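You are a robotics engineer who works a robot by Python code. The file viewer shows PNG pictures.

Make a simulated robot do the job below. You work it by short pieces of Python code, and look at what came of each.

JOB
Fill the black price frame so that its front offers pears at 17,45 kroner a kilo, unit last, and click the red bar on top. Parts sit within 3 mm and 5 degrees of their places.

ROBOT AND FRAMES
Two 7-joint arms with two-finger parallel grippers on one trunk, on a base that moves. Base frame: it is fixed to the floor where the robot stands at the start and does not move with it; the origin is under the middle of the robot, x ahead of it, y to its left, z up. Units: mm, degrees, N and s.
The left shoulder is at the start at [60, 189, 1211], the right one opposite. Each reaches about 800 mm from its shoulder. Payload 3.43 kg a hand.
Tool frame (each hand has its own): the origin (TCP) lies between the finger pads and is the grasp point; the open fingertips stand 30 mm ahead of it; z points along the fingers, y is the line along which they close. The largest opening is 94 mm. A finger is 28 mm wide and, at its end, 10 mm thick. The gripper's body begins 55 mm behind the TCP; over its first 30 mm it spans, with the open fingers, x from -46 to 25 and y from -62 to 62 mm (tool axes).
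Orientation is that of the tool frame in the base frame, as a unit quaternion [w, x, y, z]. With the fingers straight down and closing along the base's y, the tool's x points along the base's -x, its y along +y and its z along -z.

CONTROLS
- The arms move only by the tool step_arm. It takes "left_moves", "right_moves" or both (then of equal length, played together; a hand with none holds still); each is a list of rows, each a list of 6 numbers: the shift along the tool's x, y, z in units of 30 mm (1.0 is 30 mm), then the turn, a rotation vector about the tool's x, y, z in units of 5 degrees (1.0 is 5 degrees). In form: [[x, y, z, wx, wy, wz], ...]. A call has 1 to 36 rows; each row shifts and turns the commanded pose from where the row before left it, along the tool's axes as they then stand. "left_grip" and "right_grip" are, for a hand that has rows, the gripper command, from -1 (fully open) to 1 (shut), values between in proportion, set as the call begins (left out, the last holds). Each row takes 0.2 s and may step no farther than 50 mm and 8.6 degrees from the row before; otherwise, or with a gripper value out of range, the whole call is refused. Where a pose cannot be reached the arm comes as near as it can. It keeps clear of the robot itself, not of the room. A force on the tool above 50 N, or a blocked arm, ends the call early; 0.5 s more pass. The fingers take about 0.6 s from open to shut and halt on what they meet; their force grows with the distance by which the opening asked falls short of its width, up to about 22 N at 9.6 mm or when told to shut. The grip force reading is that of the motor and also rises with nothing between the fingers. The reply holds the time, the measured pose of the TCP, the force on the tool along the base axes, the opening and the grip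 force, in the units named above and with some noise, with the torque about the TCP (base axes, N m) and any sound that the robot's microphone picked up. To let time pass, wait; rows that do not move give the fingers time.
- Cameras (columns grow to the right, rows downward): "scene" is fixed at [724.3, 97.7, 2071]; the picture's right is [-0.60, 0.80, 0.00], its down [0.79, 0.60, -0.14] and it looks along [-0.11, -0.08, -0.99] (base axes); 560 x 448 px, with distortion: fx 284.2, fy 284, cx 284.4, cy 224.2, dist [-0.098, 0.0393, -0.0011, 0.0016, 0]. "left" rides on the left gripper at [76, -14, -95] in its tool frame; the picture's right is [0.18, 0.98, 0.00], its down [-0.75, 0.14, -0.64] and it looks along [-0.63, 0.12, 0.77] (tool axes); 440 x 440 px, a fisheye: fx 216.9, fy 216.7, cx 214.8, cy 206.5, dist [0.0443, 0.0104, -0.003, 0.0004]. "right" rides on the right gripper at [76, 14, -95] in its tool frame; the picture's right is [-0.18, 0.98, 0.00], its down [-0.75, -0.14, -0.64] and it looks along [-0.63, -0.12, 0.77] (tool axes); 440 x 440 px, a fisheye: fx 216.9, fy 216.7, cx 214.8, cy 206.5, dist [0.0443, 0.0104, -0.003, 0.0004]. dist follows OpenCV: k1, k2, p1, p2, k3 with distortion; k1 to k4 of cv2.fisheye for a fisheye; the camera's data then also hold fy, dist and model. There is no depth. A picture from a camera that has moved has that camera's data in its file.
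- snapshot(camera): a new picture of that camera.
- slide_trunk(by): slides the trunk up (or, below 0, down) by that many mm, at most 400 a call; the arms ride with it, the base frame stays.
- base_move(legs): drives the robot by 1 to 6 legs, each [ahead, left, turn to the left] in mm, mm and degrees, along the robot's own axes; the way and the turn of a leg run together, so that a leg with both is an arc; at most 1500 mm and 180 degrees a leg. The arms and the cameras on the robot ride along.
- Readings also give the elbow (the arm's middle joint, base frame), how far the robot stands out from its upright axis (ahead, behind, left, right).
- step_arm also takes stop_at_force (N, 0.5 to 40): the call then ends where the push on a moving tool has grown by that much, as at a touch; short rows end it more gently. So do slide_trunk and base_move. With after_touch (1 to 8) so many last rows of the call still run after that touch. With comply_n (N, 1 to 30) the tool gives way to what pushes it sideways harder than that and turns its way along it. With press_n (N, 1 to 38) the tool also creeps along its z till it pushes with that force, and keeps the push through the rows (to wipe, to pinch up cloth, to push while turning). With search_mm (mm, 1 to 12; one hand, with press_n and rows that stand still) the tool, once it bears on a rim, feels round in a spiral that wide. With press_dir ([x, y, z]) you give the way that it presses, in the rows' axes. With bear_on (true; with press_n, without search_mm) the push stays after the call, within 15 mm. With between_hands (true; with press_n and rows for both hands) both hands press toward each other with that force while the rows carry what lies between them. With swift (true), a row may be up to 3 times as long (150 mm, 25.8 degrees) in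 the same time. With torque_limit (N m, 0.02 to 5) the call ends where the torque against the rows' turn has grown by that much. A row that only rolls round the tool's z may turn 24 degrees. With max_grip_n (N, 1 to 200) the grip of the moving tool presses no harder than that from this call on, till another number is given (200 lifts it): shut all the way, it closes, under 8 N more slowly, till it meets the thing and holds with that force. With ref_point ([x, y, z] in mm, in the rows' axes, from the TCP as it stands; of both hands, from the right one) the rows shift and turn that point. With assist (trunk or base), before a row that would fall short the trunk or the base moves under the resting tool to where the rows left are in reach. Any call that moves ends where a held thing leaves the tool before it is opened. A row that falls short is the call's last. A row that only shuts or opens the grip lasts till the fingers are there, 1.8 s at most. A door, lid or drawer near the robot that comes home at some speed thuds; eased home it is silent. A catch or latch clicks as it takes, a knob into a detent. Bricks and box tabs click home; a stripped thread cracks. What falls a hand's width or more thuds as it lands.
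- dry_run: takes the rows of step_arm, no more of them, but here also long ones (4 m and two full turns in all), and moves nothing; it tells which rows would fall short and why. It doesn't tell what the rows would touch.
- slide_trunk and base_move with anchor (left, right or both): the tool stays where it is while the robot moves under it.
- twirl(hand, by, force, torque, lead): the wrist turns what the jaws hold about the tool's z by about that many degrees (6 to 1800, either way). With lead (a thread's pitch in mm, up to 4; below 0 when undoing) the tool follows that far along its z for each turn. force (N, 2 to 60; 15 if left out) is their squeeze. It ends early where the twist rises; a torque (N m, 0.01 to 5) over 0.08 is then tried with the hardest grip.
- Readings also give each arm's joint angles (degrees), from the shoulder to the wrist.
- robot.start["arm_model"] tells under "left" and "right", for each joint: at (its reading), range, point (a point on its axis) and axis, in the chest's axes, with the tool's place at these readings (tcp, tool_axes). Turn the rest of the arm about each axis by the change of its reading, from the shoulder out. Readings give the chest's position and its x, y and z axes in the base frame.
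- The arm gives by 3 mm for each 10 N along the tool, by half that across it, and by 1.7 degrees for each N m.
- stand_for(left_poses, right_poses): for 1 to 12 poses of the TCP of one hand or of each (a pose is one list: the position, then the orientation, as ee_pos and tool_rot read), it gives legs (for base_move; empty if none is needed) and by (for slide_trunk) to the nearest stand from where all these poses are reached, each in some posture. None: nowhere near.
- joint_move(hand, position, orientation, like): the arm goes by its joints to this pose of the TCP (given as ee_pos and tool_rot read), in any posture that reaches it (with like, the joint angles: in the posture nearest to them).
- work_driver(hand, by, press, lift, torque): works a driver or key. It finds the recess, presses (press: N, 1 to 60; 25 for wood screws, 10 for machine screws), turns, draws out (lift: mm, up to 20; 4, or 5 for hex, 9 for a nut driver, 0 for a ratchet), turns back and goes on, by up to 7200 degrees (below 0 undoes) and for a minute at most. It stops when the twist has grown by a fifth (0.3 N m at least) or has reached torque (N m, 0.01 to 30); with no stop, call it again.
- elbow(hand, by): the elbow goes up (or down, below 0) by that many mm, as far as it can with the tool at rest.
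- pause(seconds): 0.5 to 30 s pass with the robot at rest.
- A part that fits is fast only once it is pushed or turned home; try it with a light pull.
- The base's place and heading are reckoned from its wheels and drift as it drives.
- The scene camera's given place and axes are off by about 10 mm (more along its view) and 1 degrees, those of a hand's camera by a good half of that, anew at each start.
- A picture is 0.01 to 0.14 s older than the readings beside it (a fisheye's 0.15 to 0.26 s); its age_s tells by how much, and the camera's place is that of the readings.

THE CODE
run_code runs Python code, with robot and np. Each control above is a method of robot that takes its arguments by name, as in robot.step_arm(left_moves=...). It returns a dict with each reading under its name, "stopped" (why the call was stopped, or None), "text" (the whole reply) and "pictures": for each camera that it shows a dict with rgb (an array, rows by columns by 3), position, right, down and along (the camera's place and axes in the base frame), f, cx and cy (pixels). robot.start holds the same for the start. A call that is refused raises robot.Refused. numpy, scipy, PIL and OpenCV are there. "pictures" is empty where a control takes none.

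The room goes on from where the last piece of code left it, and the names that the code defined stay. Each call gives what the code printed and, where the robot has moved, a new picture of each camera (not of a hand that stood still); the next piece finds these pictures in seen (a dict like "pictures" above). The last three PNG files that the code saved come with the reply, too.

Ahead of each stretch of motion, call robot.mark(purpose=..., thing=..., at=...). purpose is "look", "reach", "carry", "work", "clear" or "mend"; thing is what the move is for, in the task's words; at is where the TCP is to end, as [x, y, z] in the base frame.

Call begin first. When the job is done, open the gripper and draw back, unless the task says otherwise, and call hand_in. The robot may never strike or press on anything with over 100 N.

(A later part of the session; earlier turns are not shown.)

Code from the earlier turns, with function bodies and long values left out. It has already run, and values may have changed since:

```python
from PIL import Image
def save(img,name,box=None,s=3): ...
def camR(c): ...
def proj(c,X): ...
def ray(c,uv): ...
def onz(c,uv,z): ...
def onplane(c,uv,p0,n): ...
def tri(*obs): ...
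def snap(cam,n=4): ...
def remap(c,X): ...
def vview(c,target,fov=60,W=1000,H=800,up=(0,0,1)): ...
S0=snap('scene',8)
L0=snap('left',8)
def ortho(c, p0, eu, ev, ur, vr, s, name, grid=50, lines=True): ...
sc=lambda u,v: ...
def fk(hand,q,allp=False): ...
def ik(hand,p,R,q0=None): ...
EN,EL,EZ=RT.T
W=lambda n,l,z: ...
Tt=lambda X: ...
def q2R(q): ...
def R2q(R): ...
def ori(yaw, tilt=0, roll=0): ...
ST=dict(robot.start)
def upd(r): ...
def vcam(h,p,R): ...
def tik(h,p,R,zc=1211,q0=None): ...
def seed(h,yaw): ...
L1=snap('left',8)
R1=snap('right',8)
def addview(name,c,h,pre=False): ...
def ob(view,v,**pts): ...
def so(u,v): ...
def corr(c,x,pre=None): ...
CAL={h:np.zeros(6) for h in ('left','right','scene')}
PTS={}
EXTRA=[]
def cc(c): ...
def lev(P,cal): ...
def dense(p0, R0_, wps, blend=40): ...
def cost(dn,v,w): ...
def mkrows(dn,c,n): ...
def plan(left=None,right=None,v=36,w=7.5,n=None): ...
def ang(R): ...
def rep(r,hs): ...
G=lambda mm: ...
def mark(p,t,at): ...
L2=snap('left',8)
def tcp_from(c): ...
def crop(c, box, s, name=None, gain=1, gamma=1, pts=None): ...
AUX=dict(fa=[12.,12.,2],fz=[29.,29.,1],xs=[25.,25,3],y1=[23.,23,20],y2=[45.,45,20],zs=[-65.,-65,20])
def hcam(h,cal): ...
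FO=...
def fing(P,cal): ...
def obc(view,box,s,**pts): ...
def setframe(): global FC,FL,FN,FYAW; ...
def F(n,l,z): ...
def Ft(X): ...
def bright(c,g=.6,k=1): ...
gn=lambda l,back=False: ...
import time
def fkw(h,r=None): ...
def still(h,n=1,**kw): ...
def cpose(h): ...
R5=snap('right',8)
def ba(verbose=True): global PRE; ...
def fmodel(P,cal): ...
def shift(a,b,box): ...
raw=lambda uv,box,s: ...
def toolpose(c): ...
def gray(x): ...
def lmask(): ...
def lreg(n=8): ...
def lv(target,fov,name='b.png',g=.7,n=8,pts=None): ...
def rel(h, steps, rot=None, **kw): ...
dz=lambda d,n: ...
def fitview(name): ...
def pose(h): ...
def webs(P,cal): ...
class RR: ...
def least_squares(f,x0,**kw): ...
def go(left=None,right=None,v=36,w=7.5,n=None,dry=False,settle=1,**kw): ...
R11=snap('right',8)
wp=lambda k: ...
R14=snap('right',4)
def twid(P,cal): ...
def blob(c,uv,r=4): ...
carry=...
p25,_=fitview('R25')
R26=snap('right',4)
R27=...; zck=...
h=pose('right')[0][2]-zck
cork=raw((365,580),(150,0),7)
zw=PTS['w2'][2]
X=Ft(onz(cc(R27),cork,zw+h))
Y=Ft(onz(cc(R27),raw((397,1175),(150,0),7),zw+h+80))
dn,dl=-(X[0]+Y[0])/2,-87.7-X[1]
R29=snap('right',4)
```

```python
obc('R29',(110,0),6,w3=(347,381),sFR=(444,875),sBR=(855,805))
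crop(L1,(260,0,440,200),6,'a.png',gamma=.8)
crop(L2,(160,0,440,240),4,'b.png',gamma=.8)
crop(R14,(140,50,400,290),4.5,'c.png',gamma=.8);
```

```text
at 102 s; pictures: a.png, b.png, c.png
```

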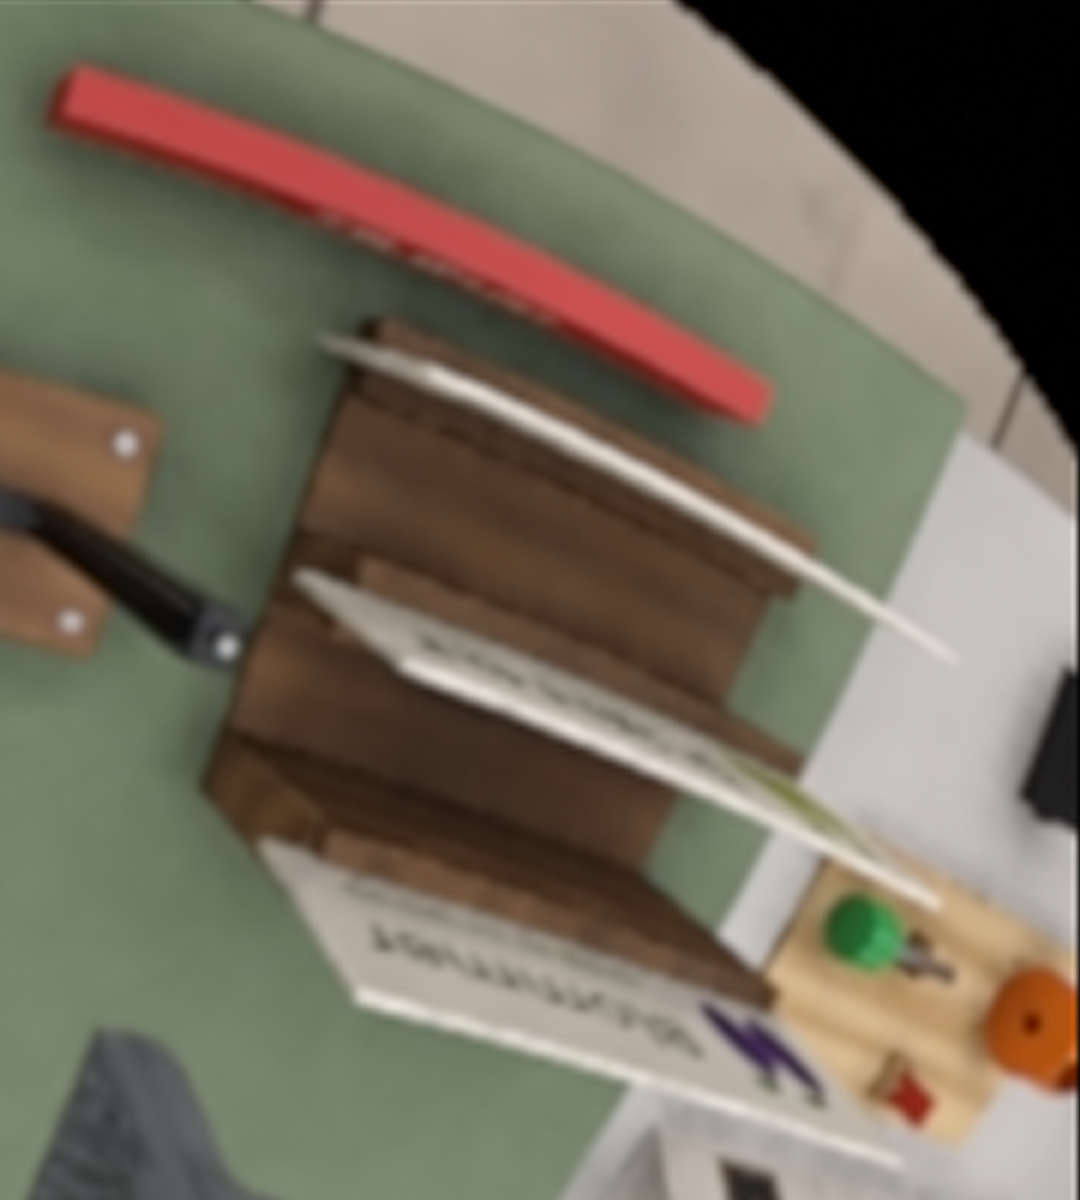

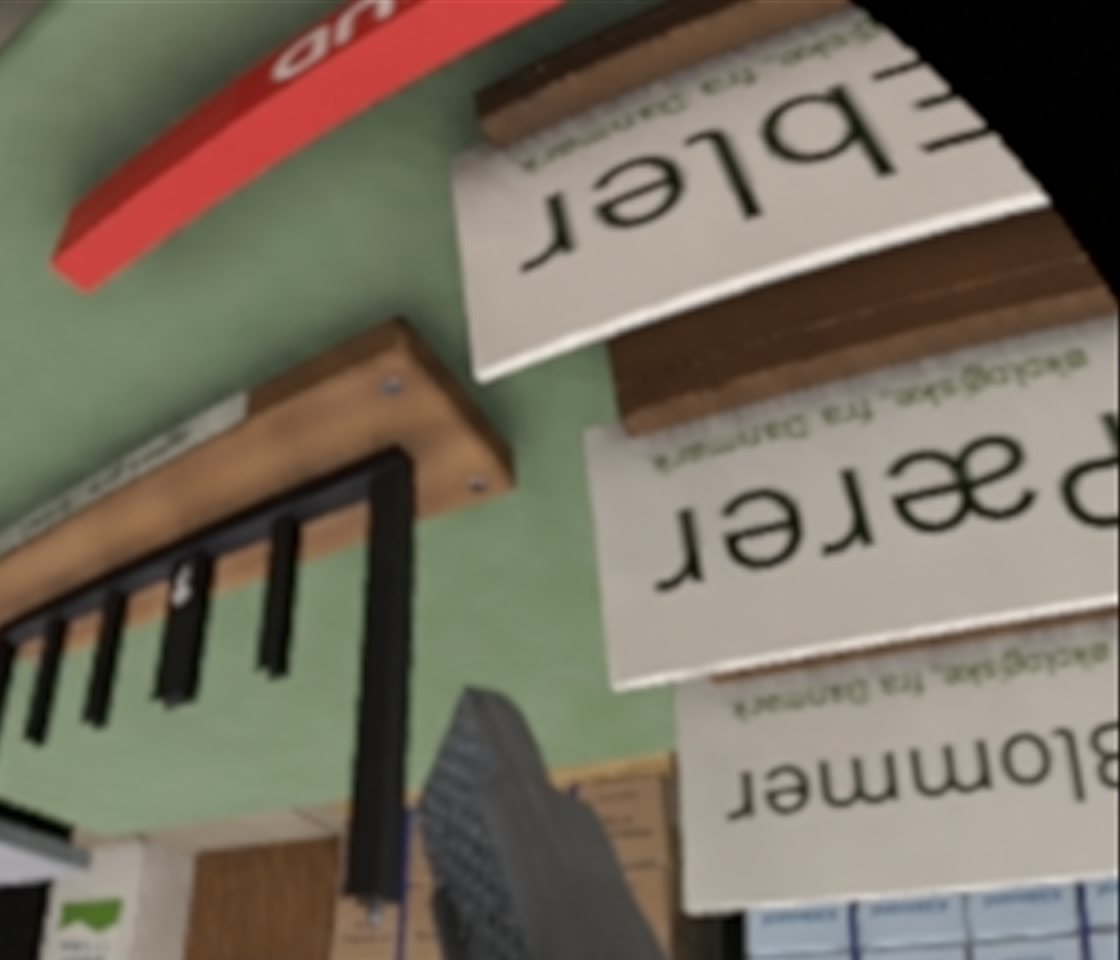

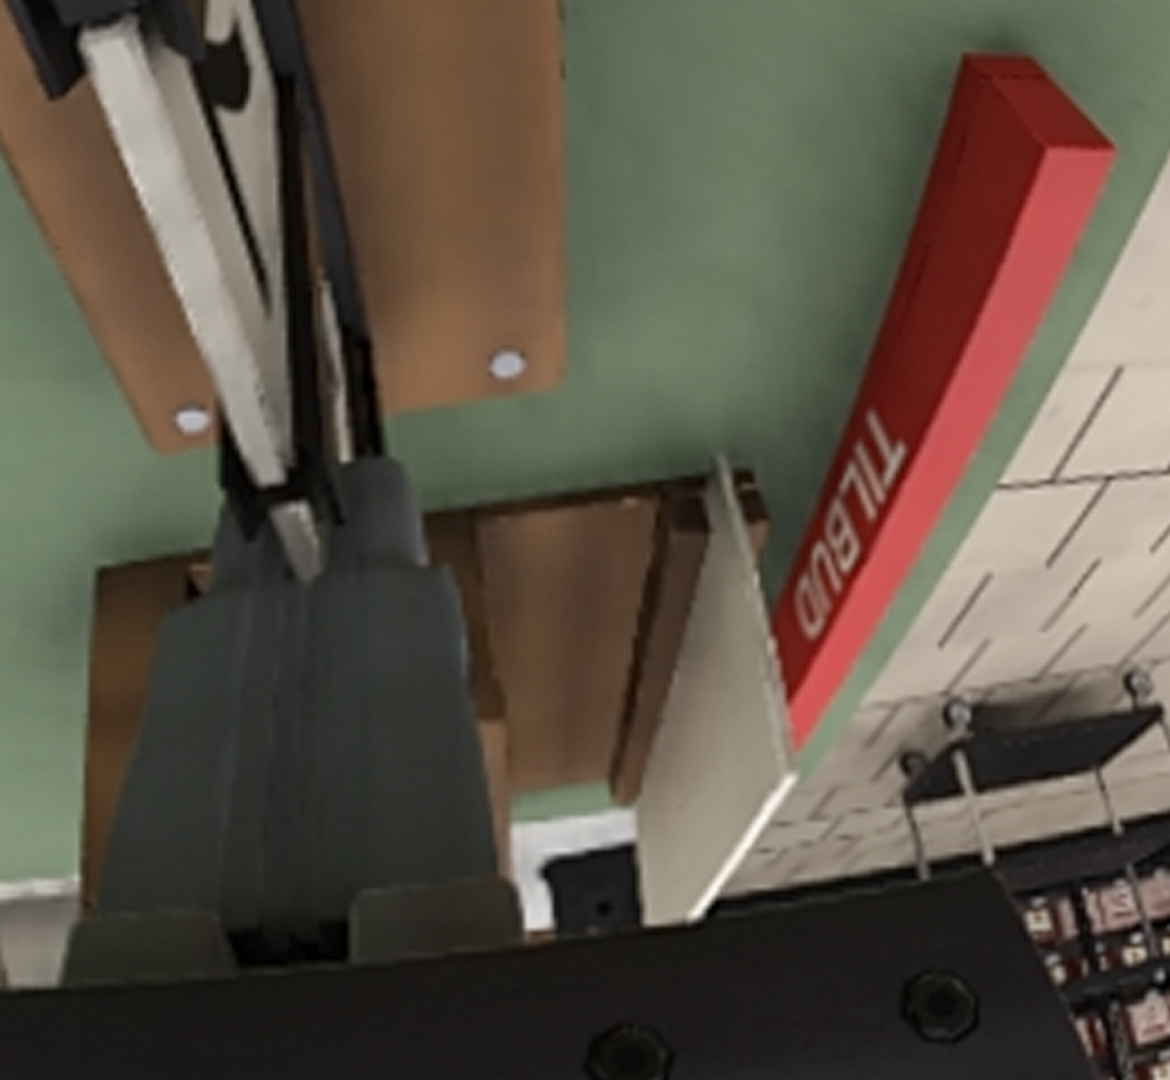

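```python
crop(R11,(140,30,360,280),4.5,'a.png',gamma=.8)
crop(R5,(240,110,350,260),7,'b.png',gamma=.8)
crop(S0,(268,262,368,412),8,'c.png',gamma=.8);
```

```text
at 102 s; pictures: a.png, b.png, c.png
```

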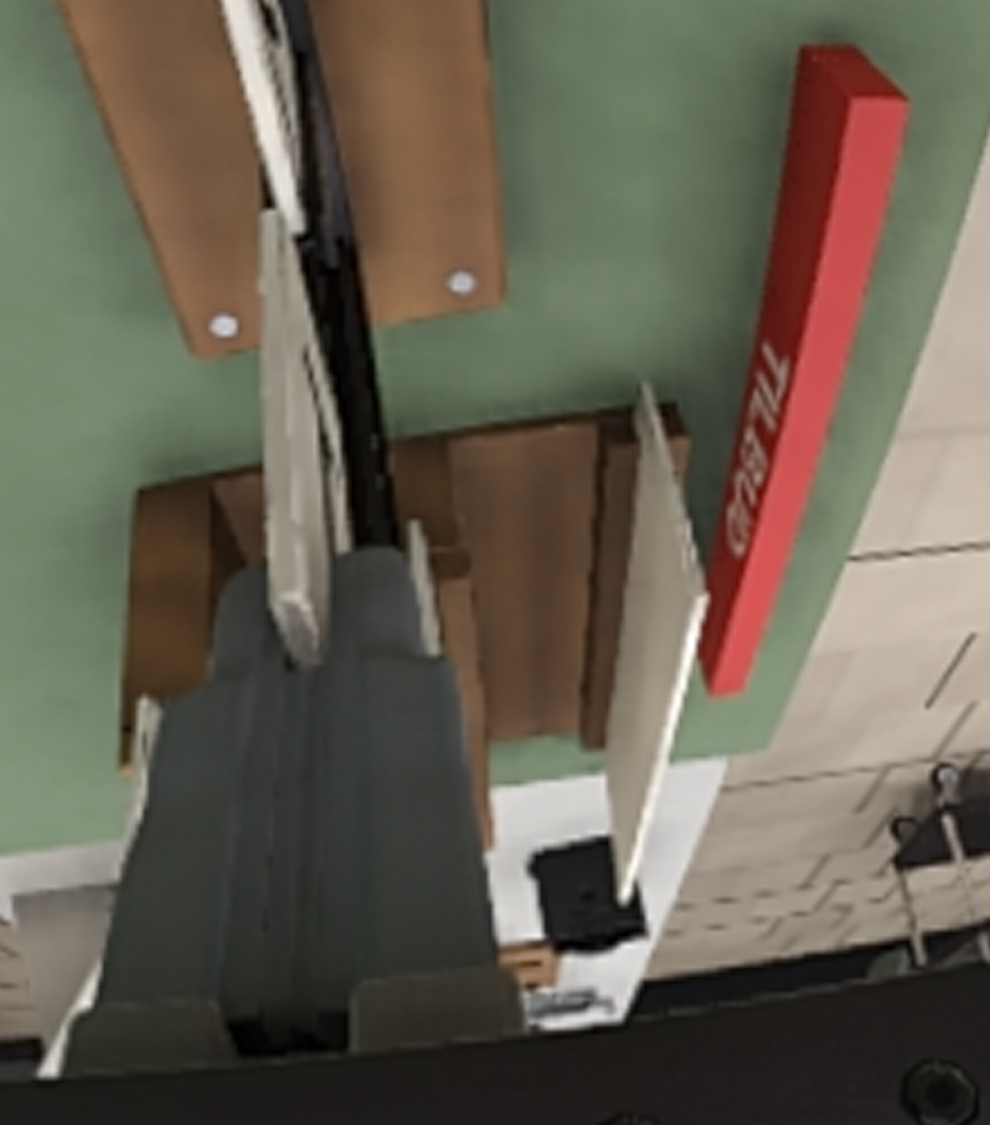

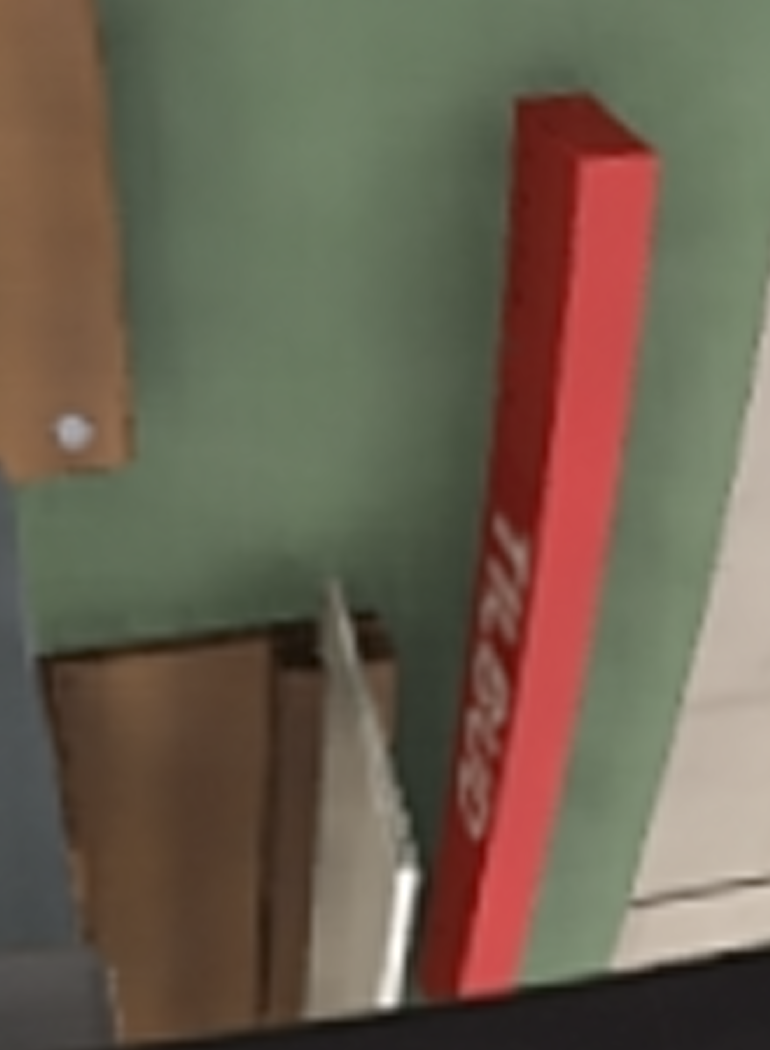

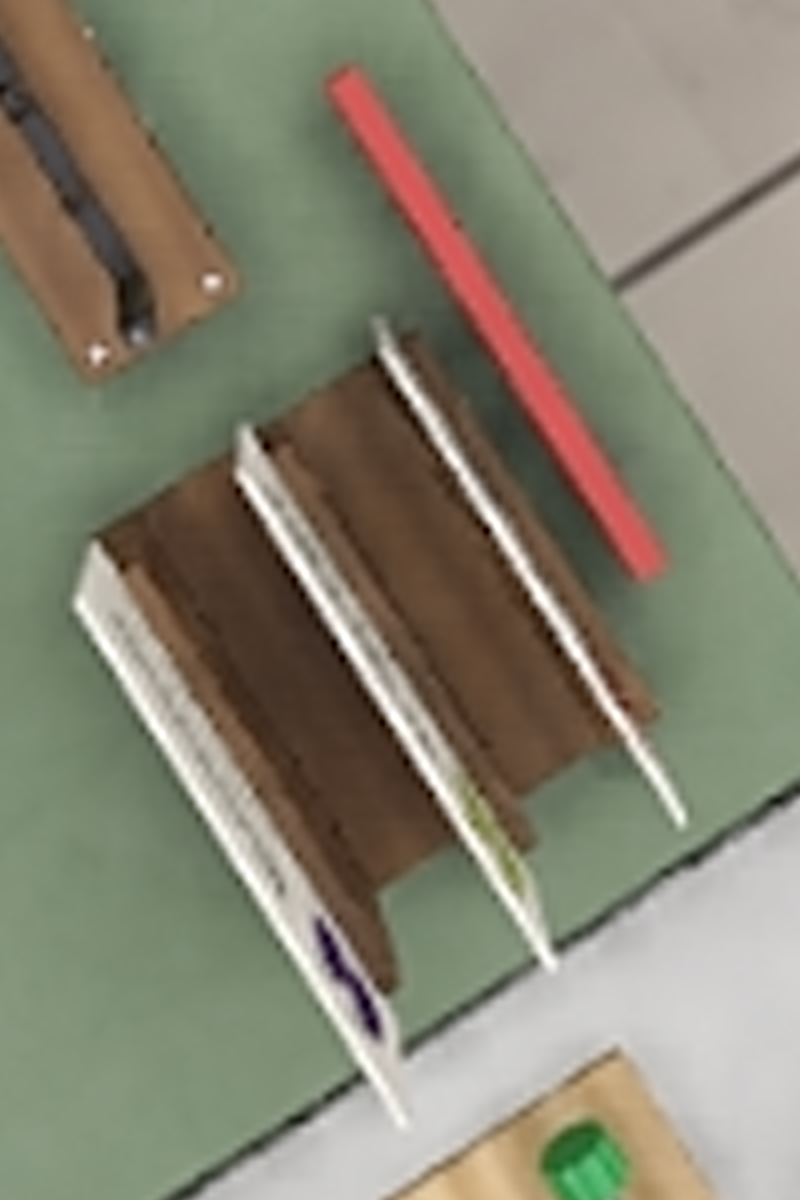

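```python
obc('L1',(260,0),6,pearR=(402,664),pearB=(297,575),pearL=(940,905),apR=(428,374),apB=(321,342),apL=(957,661),plR=(357,996),plL=(901,1165),bRF=(78,66),bRB=(63,113),bLF=(774,388),bLB=(757,426))
obc('L2',(160,0),4,pearR=(614,686),pearB=(585,431),apR=(476,379),apB=(452,158),plR=(687,912),bRF=(51,264),bRB=(87,294),bRFb=(70,209))
obc('R14',(140,50),4.5,apR=(793,775),apB=(719,456),bRB=(1046,147),bRF=(1114,149),bRBb=(965,55),bRFb=(1031,58))
obc('R11',(140,30),4.5,apR=(702,597),apB=(646,384),apL=(624,903),pearB=(414,523),bRB=(850,97),bRF=(907,98),bRBb=(803,46),bRFb=(853,45),bLB=(709,696),bLF=(741,692))
obc('R5',(240,110),7,bRB=(580,157),bRF=(659,154),bRBb=(515,99),bRFb=(586,92),apR=(408,867),apB=(331,577))
obc('S0',(268,262),8,pearR=(241,472),pearB=(245,426),pearL=(554,968),apL=(685,827),apR=(382,350),plR=(78,603),plL=(407,1127),bRF=(351,65),bRB=(327,85),bLF=(668,567),bLB=(643,583))
def lev2(P,cal):
    o=[]
    for grp in (['apR','apL'],['plR','plL'],['bRB','bRF','bLB','bLF'],['bRBb','bRFb']):
        z=np.array([P[k][2] for k in grp]);o+=list((z-z.mean())/.2)
    o+=list((P['bRB']-P['bRBb'])[:2]/.2)+list((P['bRF']-P['bRFb'])[:2]/.2)+list((P['bRB']-P['bRF']-P['bLB']+P['bLF'])/.2)
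    w=[np.linalg.norm(P[a+'L']-P[a+'R']) for a in ('pear','ap','pl')];o+=[(w[0]-w[1])/.2,(w[0]-w[2])/.2]
    return o
EXTRA.append(lev2)
ba(['pear','ap','pl','b','stud','w'])
for a,b in (('pearL','pearR'),('apL','apR'),('plL','plR'),('bLB','bRB'),('pearR','pearB'),('apR','apB')):
    d=Tt(PTS[a]-PTS[b]);print(a,b,np.linalg.norm(d),np.degrees(np.arctan2(-d[0],d[1])))
c=cc(L2);ortho(bright(c,.8),F(-48,0,0),-FL,EZ,(-110,110),(795,830),5,'a.png',1000,False);
ortho(bright(cc(R1),.8),F(-48,0,0),-FL,EZ,(-110,110),(790,835),5,'b.png',1000,False);
ortho(bright(cc(L0),.8),F(-48,0,0),-FL,EZ,(-110,110),(790,835),5,'c.png',1000,False);
```

```text
res L1 d3 [-1.19 -0.57]
res L1 d4 [-1.34 -0.13]
res L1 d1 [ 0.84 -0.25]
res R0 t7R [ 0.89 -0.12]
res R1 t5R [ 0.21 -0.98]
res R1 t2R [ 0.44 -1.02]
lev rms 0.46 max 1.17; fing rms 1.24 max 4.90; fmodel rms 0.33 max 0.75; webs rms 0.32 max 0.65; twid rms 0.18 max 0.26; lev2 rms 0.27 max 0.73; {'fa': 13.59, 'fz': 25.65, 'xs': 23.8, 'y1': 21.44, 'y2': 39.14, 'zs': -66.07, 'dw': -0.64, 'tw': 49.35}
L [ 8.66  3.15  0.17  0.69 -0.18 -0.7 ] [0.15 0.57 0.58 0.1  0.08 0.07]
R [ 1.54  0.43  7.05 -0.73 -0.32 -0.26] [0.16 0.56 0.56 0.07 0.06 0.05]
frame [708.29 324.42   0.  ] -0.7661096635683657
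apB [610.41 559.04 808.74] [-101.02  233.29  808.74] [0.49 0.59 0.92]
apL [621.82 832.56 909.45] [-93.26 506.94 909.45] [0.89 1.24 0.85]
apR [618.36 556.76 909.34] [-93.03 231.11 909.34] [0.44 0.56 0.81]
bLB [569.87 746.26 837.09] [-144.05  419.95  837.09] [0.74 1.08 0.85]
bLF [552.54 746.71 837.08] [-161.39  420.17  837.08] [0.75 1.08 0.85]
bRB [564.87 436.31 837.13] [-144.91  109.96  837.13] [0.41 0.43 0.83]
bRBb [564.76 436.28 802.33] [-145.01  109.93  802.33] [0.43 0.45 0.9 ]
bRF [547.53 436.74 837.11] [-162.25  110.16  837.11] [0.42 0.44 0.83]
bRFb [547.52 436.58 802.25] [-162.26  110.    802.25] [0.44 0.44 0.88]
pearB [700.8  557.72 861.41] [-10.62 233.18 861.41] [0.56 0.58 0.92]
pearL [711.07 832.44 960.17] [ -4.01 508.01 960.17] [1.01 1.21 0.95]
pearR [708.62 556.67 960.17] [ -2.78 232.24 960.17] [0.62 0.6  0.89]
plL [ 801.46  830.89 1013.12] [  86.39  507.67 1013.12] [1.1  1.18 0.96]
plR [ 798.32  555.17 1013.16] [  86.93  231.93 1013.16] [0.72 0.62 0.93]
studL [ 710.24  470.22 1029.05] [  -0.    145.81 1029.05] [0.37 0.46 0.87]
studR [ 706.34  178.61 1029.16] [  -0.01 -145.82 1029.16] [0.31 0.43 0.88]
w1 [709.6  410.09 922.11] [  0.16  85.68 922.11] [0.32 0.39 0.83]
w2 [708.56 351.29 922.54] [ -0.09  26.87 922.54] [0.26 0.28 0.87]
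w3 [707.8  292.21 922.37] [ -0.06 -32.21 922.37] [0.24 0.26 0.84]
w4 [707.24 238.76 922.32] [  0.09 -85.66 922.32] [0.27 0.33 0.89]
pearL pearR 275.7756290853305 -0.5092628469256066
apL apR 275.82505899854067 -0.7185417926388561
plL plR 275.7406195936128 -0.6531193643430795
bLB bRB 309.99257851457355 -0.9247761666481474
pearR pearB 99.07854637515892 -97.60289232006183
apR apB 100.94121213095852 -106.0305080607662
at 102 s; pictures: a.png, b.png, c.png
```

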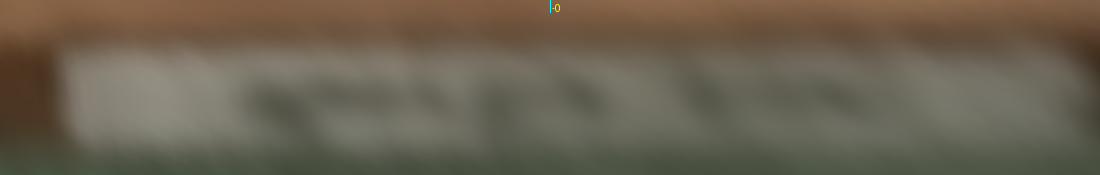

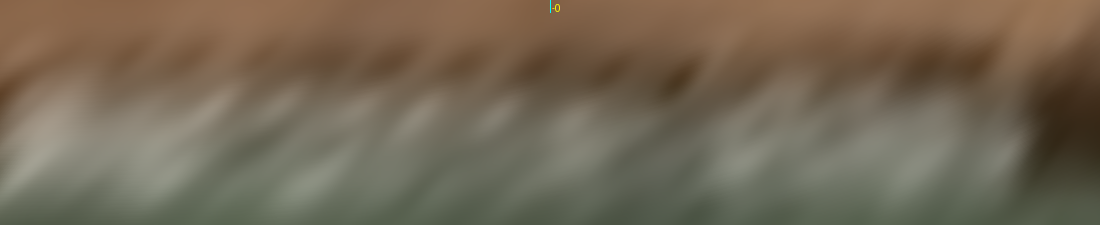

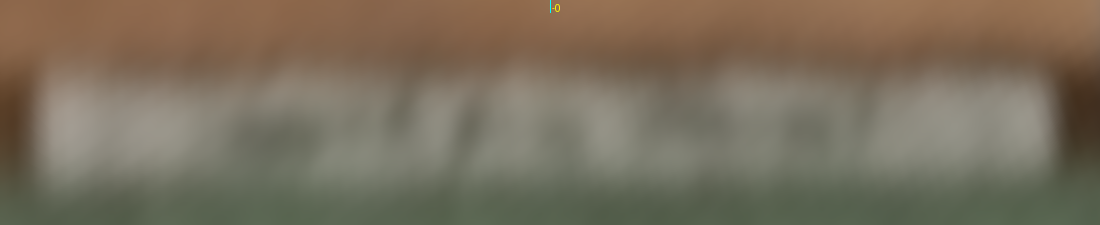

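```python
mark('clear','tile pr. kg',F(-80,-255,1070))
still('right',1,right_grip=G(36))
p,R=pose('right')
wr=[(p+[0,0,45]+10*FL,R,0),(p+[0,0,115]+25*FL,None,55),(F(-85,-140,1062),ori(0,0),60),(F(-80,-258,1070),ori(68,30))]
s,X,sl=dense(p,R,wr)
for i in range(0,800,60):print(Ft(X[i]),ang(sl(s[i]).as_matrix()))
R_c=ori(-90.65,-12);gc=W(703.2,694.5+20,963)
wl=[(gc+[0,0,105],R_c,65),(gc,None)]
go(wl,wr,w=8.2,dry=True)
```

```text
right pos [705.07 218.17 931.35] ang [-90.89  22.94   0.11] F [ 0.26 -0.12  0.1 ] M [-0.02 -0.03  0.03] w 36.3 0.2 q [-34.7, 59.6, 33.1, 59.3, -26.9, 44.8, 147.2]
stopped: None | chest [338.1, 125.3, 1303.2] ['clock: 102.7', "right joints allow a turn about the tool's z of: [20.0, -320.0]"]
[  -1.81 -106.28  931.35] [-90.89  22.94   0.11]
[  -1.81 -100.76  956.21] [-90.89  22.94   0.11]
[ -1.81 -95.27 981.08] [-88.41  22.43  -0.39]
[  -1.81  -89.94 1005.97] [-75.26  19.46  -2.6 ]
[  -4.05  -86.77 1028.57] [-62.    16.05  -4.08]
[ -13.44  -90.5  1043.87] [-48.65  12.38  -4.73]
[ -30.15 -101.29 1051.68] [-35.28   8.67  -4.53]
[ -50.37 -115.97 1055.52] [-21.96   5.1   -3.47]
[ -66.36 -132.78 1058.93] [-8.75  1.88 -1.62]
[ -77.   -152.27 1061.81] [4.76 1.93 1.19]
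[ -82.29 -174.46 1064.17] [19.33  8.27  3.74]
[ -82.49 -199.2  1066.01] [34.12 15.05  4.61]
[ -81.42 -224.58 1067.73] [48.9  21.84  3.72]
[ -80.34 -249.96 1069.46] [63.46 28.16  1.14]
DRY 25 every row is in reach
at 103 s; pictures: scene, right
```

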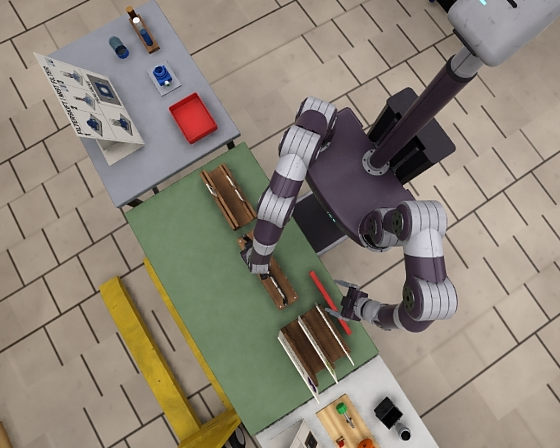

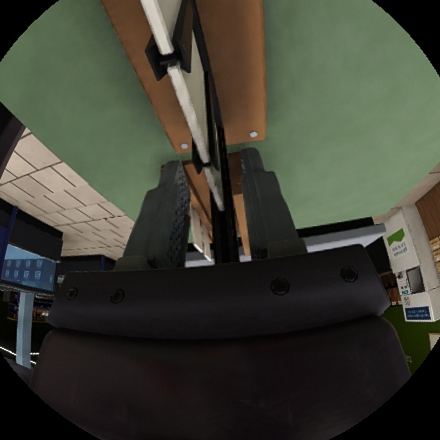

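```python
wr=[(p+[0,0,95]+22*FL,R,0),(p+[0,0,160]+36*FL,None,45),(F(-85,-150,1085),ori(0,0),55),(F(-80,-258,1070),ori(68,30))]
mark('reach','name card Pærer',gc)
r=go(wl,wr,w=8.2,n=27,settle=2,left_grip=G(40),right_grip=-1)
R30=snap('right',8);addview('R30',R30,'right');L4=snap('left',8);addview('L4',L4,'left')
v8=vview(bright(cc(R30),.7),F(0,-60,930),62,1000,1100);v8['src']=cc(R30);save(v8['rgb'],'a.png',None,1)
ks=('pearL','pearR','apL','apR','plL','bLB','bLF')
crop(L4,(0,0,440,300),3,'b.png',gamma=.8,pts=proj(cc(L4),[PTS[k] for k in ks]));print({k:(proj(cc(L4),PTS[k])*3).round() for k in ks})
```

```text
left pos [702.97 712.97 964.12] ang [-90.72 -11.94   0.04] F [-0.28 -0.1   0.  ] M [-0.03 -0.02  0.  ] w 39.9 0.0 q [34.9, 48.8, 37.0, 65.1, -24.4, 23.9, -103.2]
right pos [ 625.42   67.4  1068.87] ang [67.95 30.13  0.07] F [-0.46 -0.49 -0.1 ] M [-0.02  0.02 -0.02] w 93.7 0.1 q [15.3, -10.9, 79.8, 89.3, 61.6, 34.7, -139.4]
stopped: None | chest [338.6, 124.5, 1304.3] ['clock: 109.2', "left joints allow a turn about the tool's z of: [70.0, -280.0]", "right joints allow a turn about the tool's z of: [350.0, -40.0]"]
frame [-10.43 388.84 963.54] [-10.61 388.04 964.7 ]
frame [ -79.19 -257.45 1069.55] [ -79.67 -258.76 1068.2 ]
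{'pearL': array([772., -41.]), 'pearR': array([ 554., 1010.]), 'apL': array([359.,  18.]), 'apR': array([340., 861.]), 'plL': array([1427.,  132.]), 'bLB': array([276., 325.]), 'bLF': array([237., 322.])}
at 109 s; pictures: scene, right, left, a.png, b.png
```

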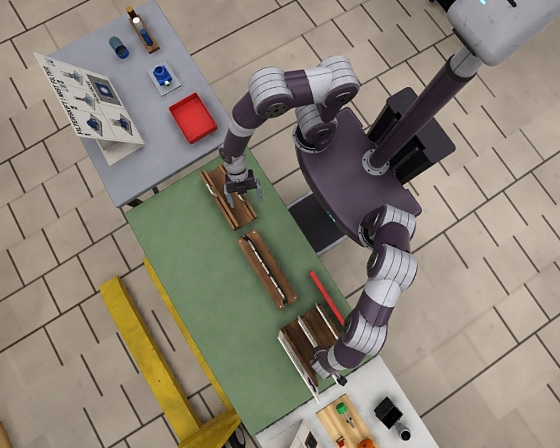

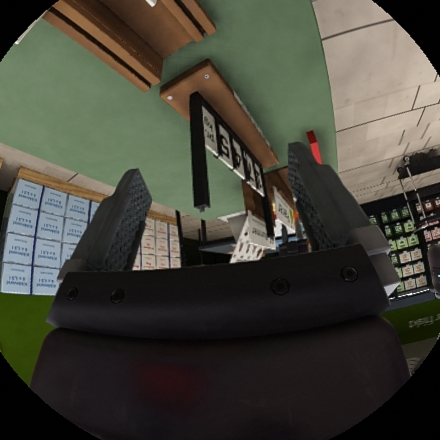

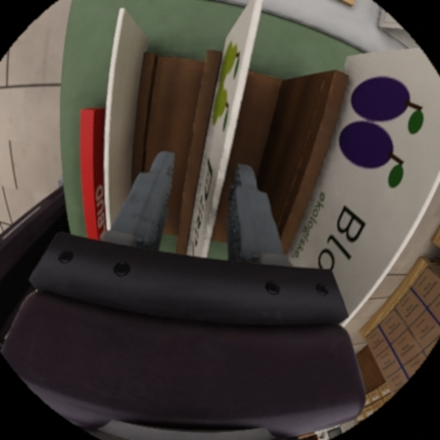

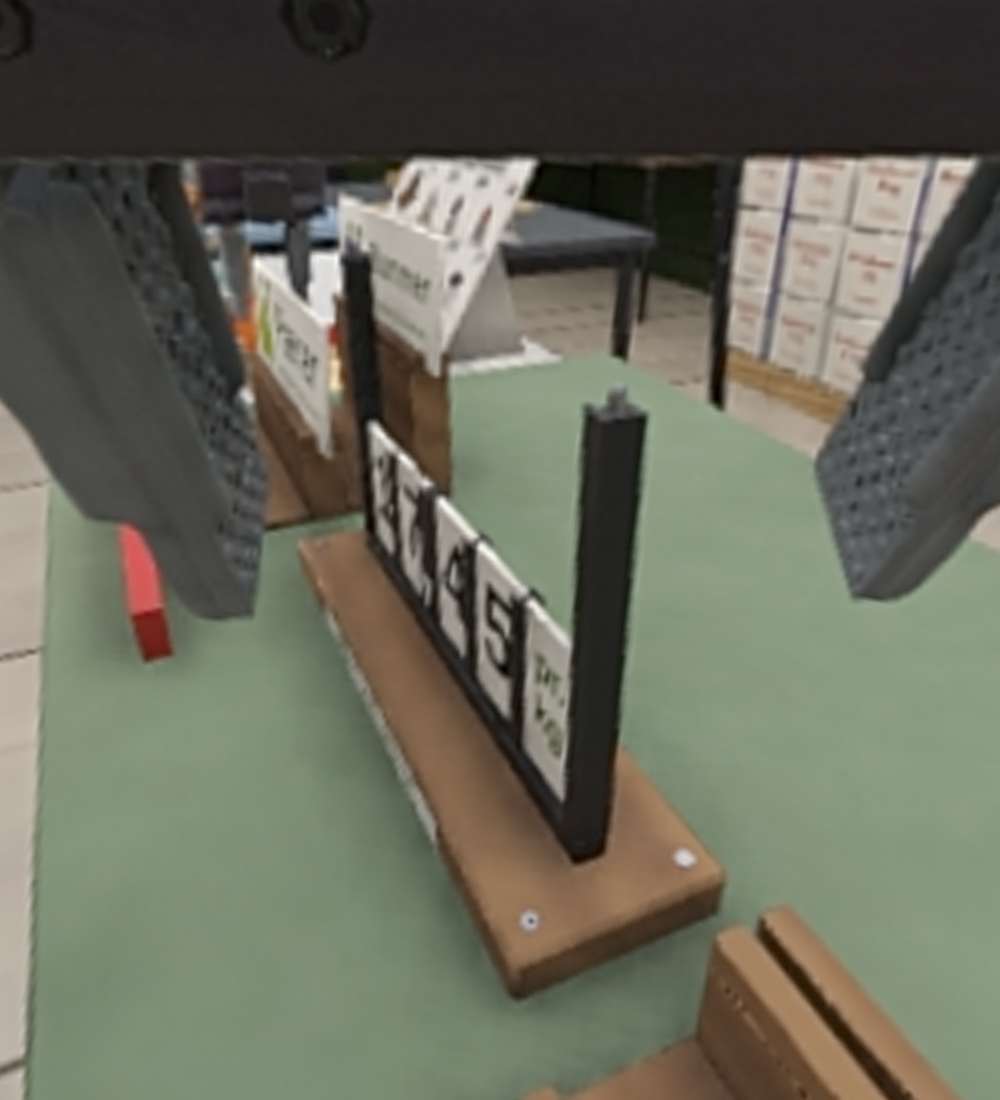

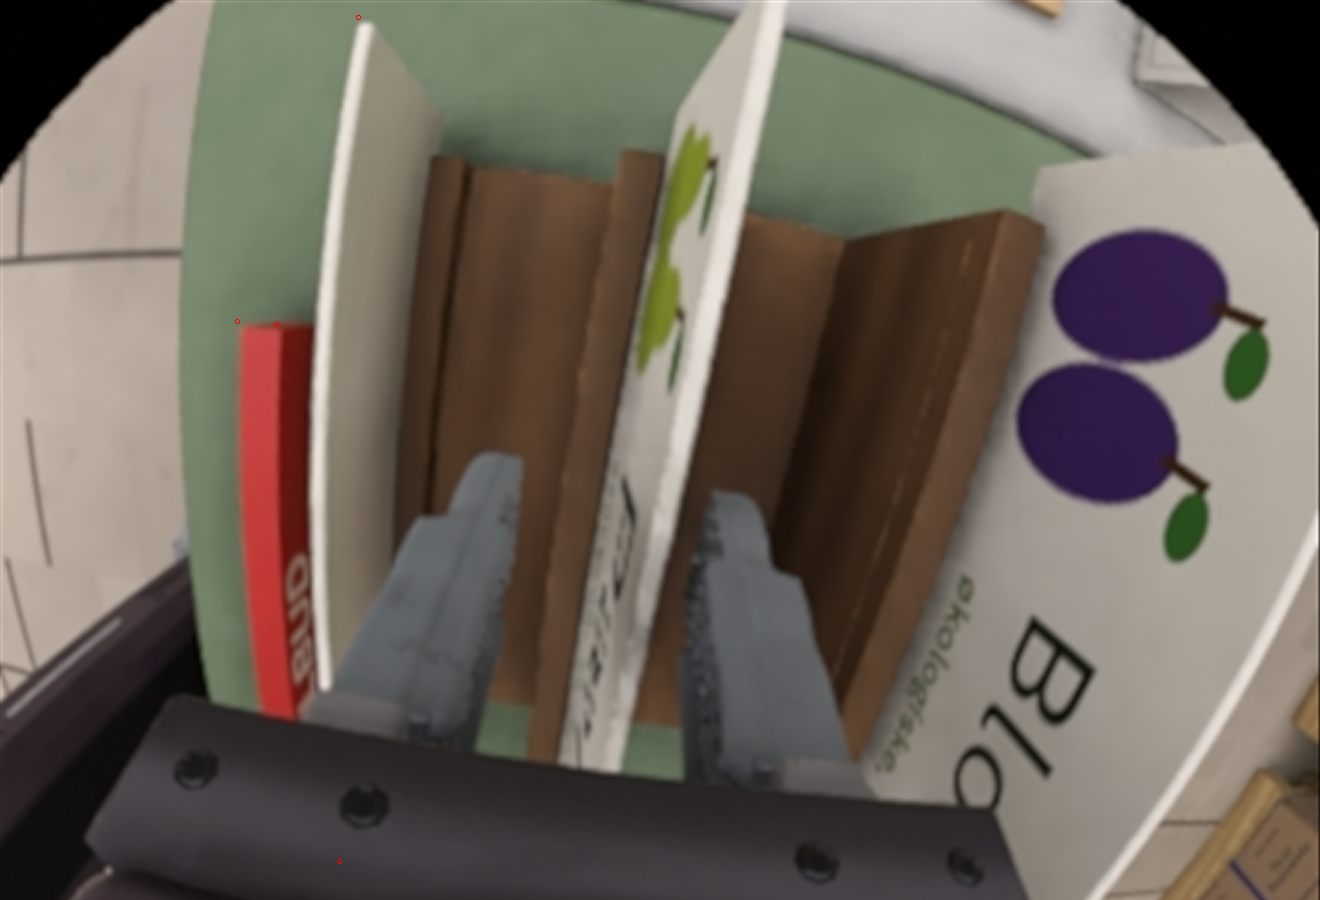

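```python
obc('L4',(0,0),3,apL=(366,23),bLB=(280,327),bLF=(242,325))
ob('R30',v8,sFR=(530,920),sBR=(684,858),sFL=(320,543),studR=(618,393),pearR=(331,323),pearB=(329,455),bRF=(133,613),bRB=(163,607),bRFb=(143,661),bRBb=(173,655),plR=(444,237))
FO['left']+=[(1,-19.95,523/3,458/3),(1,19.95,713/3,491/3)]
ba(['pear','stud']);pL4,RL4=toolpose(L4);print(Tt(pL4),ang(RL4),Tt(onz(cc(L4),(682/3,105/3),861)))
print([Tt(onz(cc(L4),np.array(u)/3,960.2)) for u in ((772,3),(700,330),(607,765))],[Tt(onz(cc(L4),np.array(u)/3,875)) for u in ((664,156),(558,760))])
r=still('left',2,left_grip=1)
L5=snap('left',8);addview('L5',L5,'left');crop(L5,(60,0,360,280),4,'b.png',gamma=.8)
crop(R30,(180,185,290,250),10,'a.png',gamma=.6);
```

```text
res L1 d3 [-1.19 -0.58]
res L1 d4 [-1.34 -0.12]
res L1 d1 [ 0.87 -0.28]
res R0 t7R [ 0.88 -0.11]
res R1 t5R [ 0.21 -0.98]
res R1 t2R [ 0.44 -1.02]
res R30 pearR [ 0.96 -0.7 ]
lev rms 0.45 max 1.19; fing rms 1.22 max 4.90; fmodel rms 0.33 max 0.71; webs rms 0.33 max 0.67; twid rms 0.18 max 0.27; lev2 rms 0.28 max 0.74; {'fa': 13.66, 'fz': 25.66, 'xs': 23.72, 'y1': 21.44, 'y2': 39.12, 'zs': -66.04, 'dw': -0.7, 'tw': 49.34}
L [ 8.68  3.23  0.28  0.71 -0.21 -0.68] [0.14 0.54 0.55 0.09 0.07 0.07]
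R [ 1.59  0.5   7.13 -0.7  -0.35 -0.26] [0.16 0.53 0.53 0.06 0.05 0.05]
frame [708.41 324.34   0.  ] -0.7955056921193837
pearB [701.07 557.52 861.5 ] [-10.57 233.06 861.5 ] [0.5  0.52 0.87]
pearL [711.68 831.69 960.09] [ -3.77 507.35 960.09] [0.9  0.91 0.91]
pearR [709.53 556.34 960.08] [ -2.1  231.99 960.08] [0.57 0.53 0.84]
studL [ 710.44  469.99 1028.94] [   0.01  145.66 1028.94] [0.34 0.42 0.8 ]
studR [ 706.36  178.68 1028.96] [  -0.02 -145.67 1028.96] [0.3  0.39 0.79]
[702.21 713.88 963.89] [-90.63 -11.96   0.  ] [703.59 833.34 861.  ]
[array([711.83, 824.68, 960.2 ]), array([710.92, 765.4 , 960.2 ]), array([709.7 , 671.16, 960.2 ])] [array([700.98, 812.77, 875.  ]), array([699.22, 598.85, 875.  ])]
left pos [703.41 712.82 964.04] ang [-90.71 -11.92   0.03] F [ 0.17 -0.47 -0.1 ] M [-0.02 -0.02 -0.01] w 7.1 22.2 q [34.9, 48.9, 36.9, 65.0, -24.2, 24.1, -103.3]
stopped: None | chest [338.6, 124.5, 1304.3] ['clock: 110.2', "left joints allow a turn about the tool's z of: [70.0, -280.0]"]
at 110 s; pictures: scene, left, b.png, a.png
```

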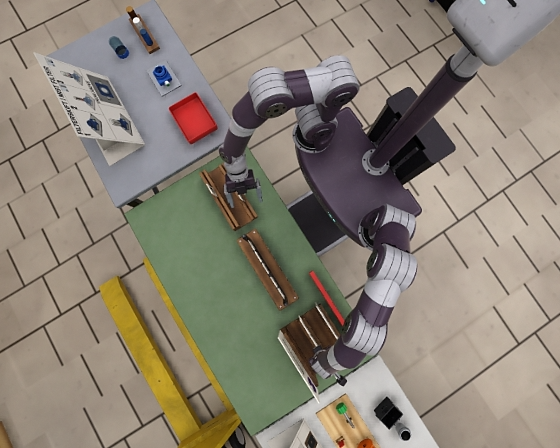

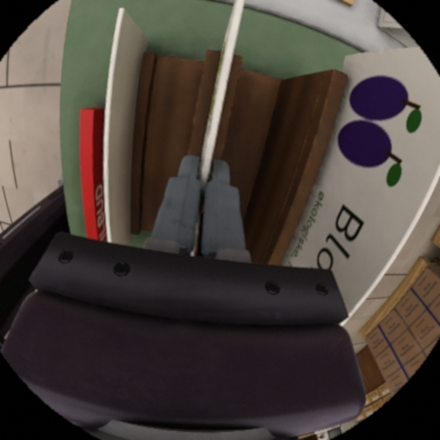

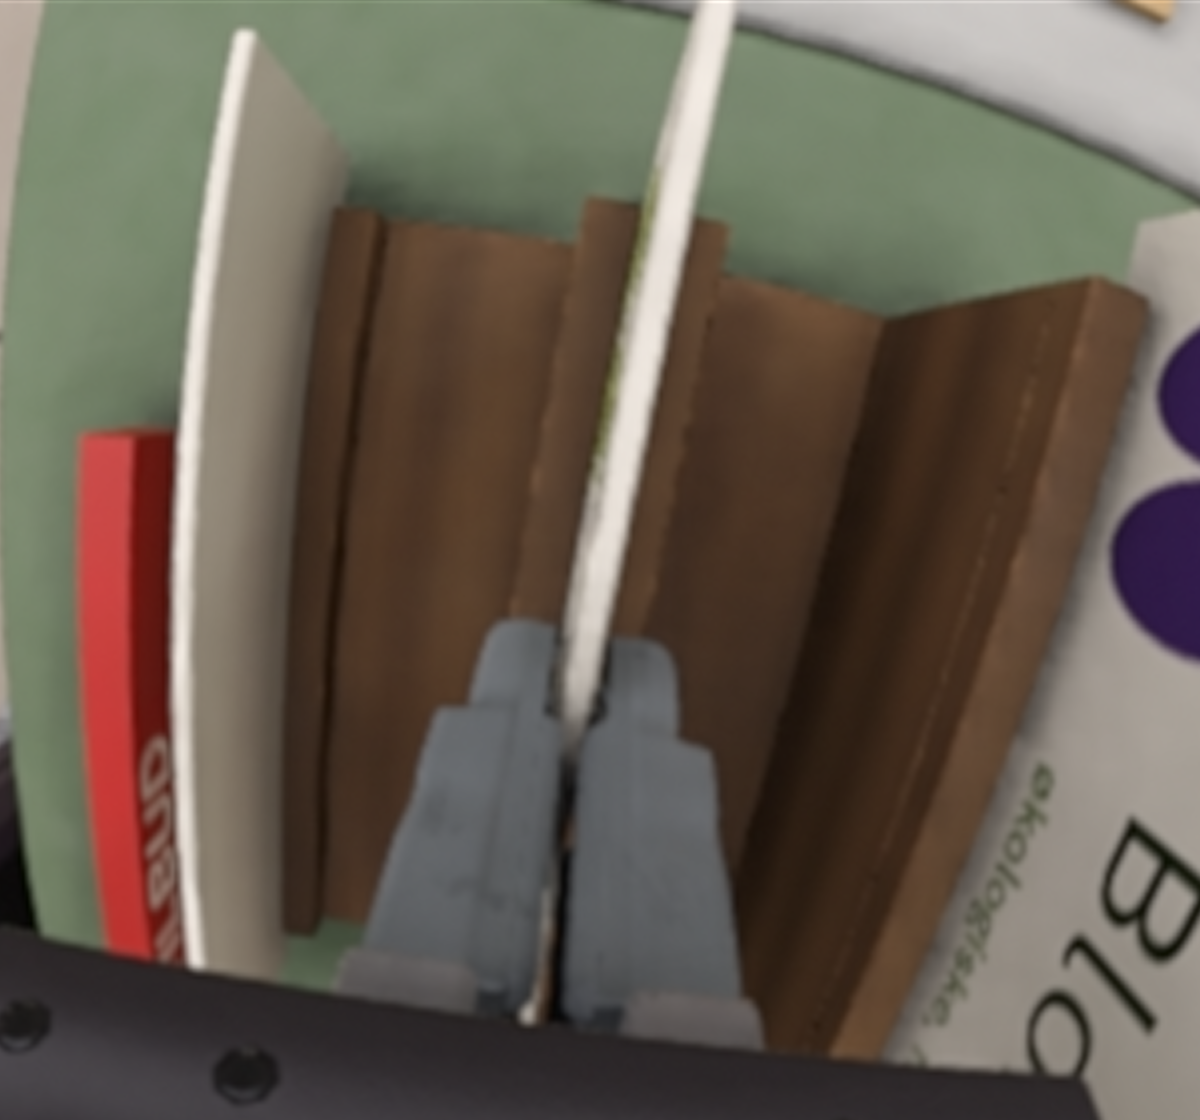

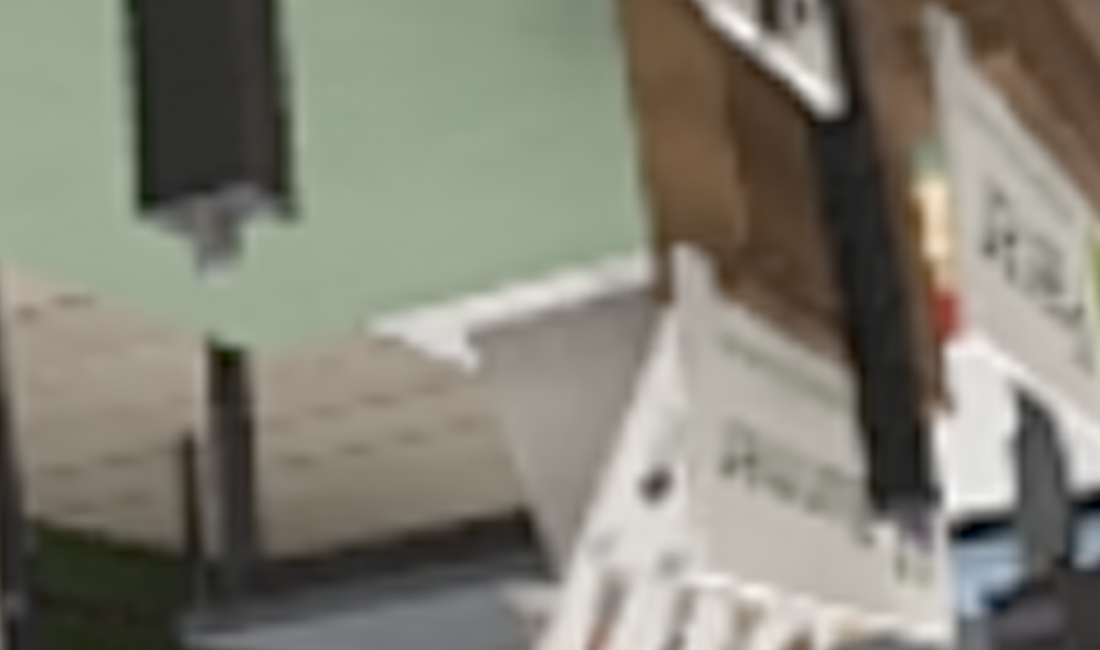

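```python
time.sleep(.5)
L5b=snap('left',8);L5b['h']='left'
a=crop(L5,(170,130,240,265),8,gamma=.7);b=crop(L5b,(170,130,240,265),8,gamma=.7)
im=Image.new('RGB',(a.width*2,a.height));im.paste(a,(0,0));im.paste(b,(a.width,0));im.save('a.png')
k=hcam('left',CAL)
print([onplane(k,raw(u,(60,0),4),[0,0,AUX['fz'][0]],EZ) for u in ((557,623),(613,638))])
print([onplane(k,raw(u,(60,0),4),[13.6,0,0],np.array([1.,0,0])) for u in ((560,760),(580,760),(560,700),(598,700))])
```

```text
[array([14.69, -4.66, 25.66]), array([13.76,  4.41, 25.66])]
[array([13.6 , -1.65, -9.52]), array([13.6 ,  0.82, -8.83]), array([13.6 , -2.58,  4.59]), array([13.6 ,  2.64,  6.26])]
at 110 s; pictures: a.png
```

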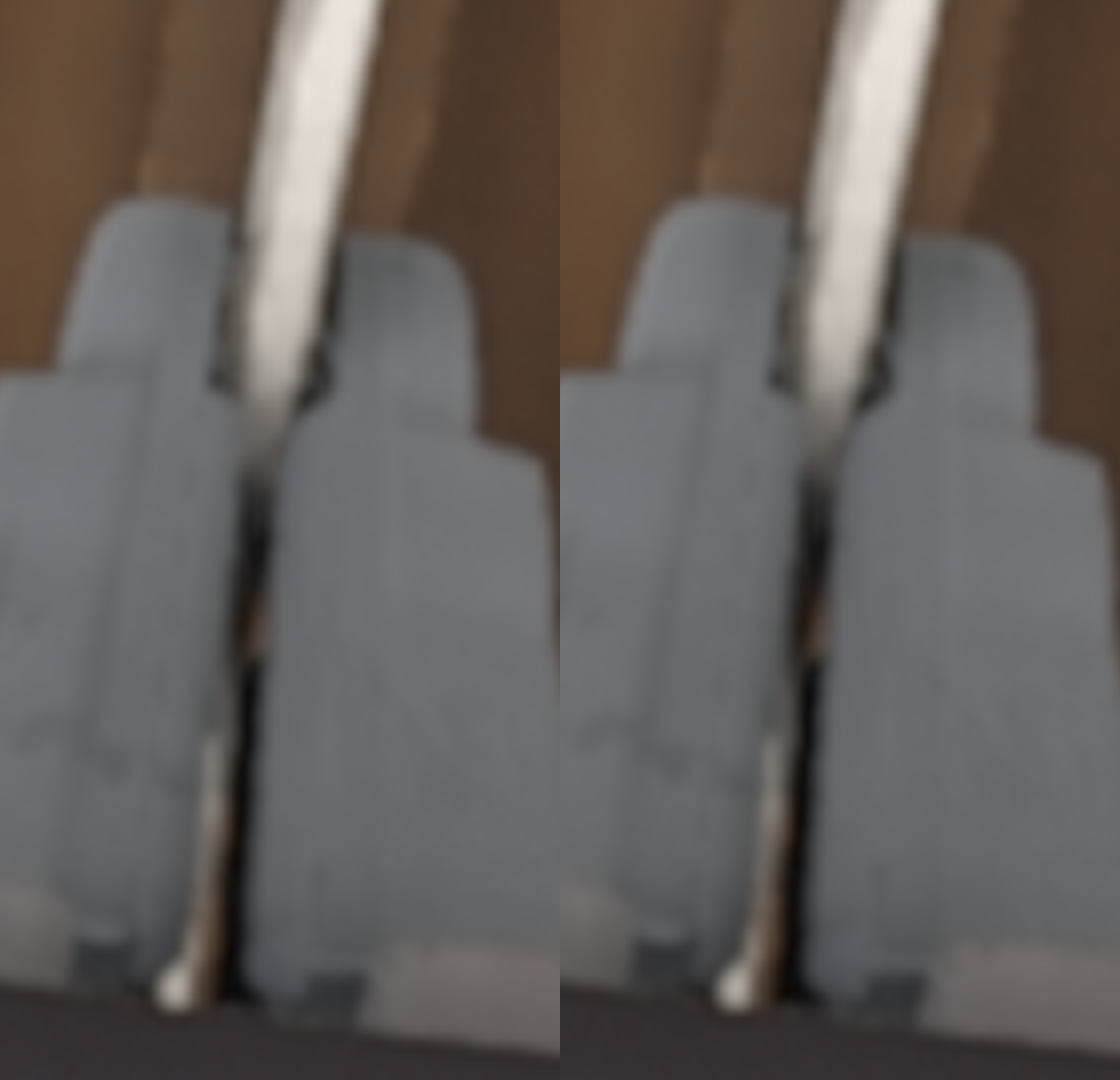

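```python
mark('mend','name card Pærer',gc-[0,0,21])
still('left',1,left_grip=G(28))
rel('left',[(0,0,-7),(0,0,-10),(0,0,-5)])
r=still('left',2,left_grip=1)
L6=snap('left',8);addview('L6',L6,'left');crop(L6,(40,0,360,280),4,'b.png',gamma=.8,pts=proj(cc(L6),[PTS[k] for k in ks]));
```

```text
left pos [702.34 712.21 963.75] ang [-90.71 -11.85  -0.03] F [-0.46  0.68 -1.2 ] M [ 0.02  0.02 -0.01] w 28.4 0.1 q [34.9, 48.8, 37.0, 65.2, -24.3, 24.0, -103.2]
stopped: None | chest [338.5, 124.5, 1304.3] ['clock: 110.8', "left joints allow a turn about the tool's z of: [70.0, -280.0]"]
left pos [703.49 712.27 942.81] ang [-90.76 -11.85   0.03] F [ 0.05 -0.73  0.1 ] M [-0.01 -0.01  0.01] w 28.4 0.0 q [34.8, 52.6, 36.9, 62.4, -25.2, 23.1, -102.1]
stopped: None | chest [338.7, 124.6, 1304.3] ['clock: 111.8', "left joints allow a turn about the tool's z of: [70.0, -280.0]"]
frame [-10.3  387.83 942.81] [-10.41 387.88 943.1 ]
left pos [703.05 712.27 942.77] ang [-90.73 -11.8   -0.03] F [-0.39  0.5   0.5 ] M [ 0.12  0.03 -0.02] w 8.0 21.7 q [34.8, 50.3, 40.9, 59.4, -24.0, 24.4, -103.5]
stopped: None | chest [338.0, 124.4, 1298.9] ['clock: 112.6', "left joints allow a turn about the tool's z of: [70.0, -280.0]"]
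at 113 s; pictures: scene, left, b.png
```

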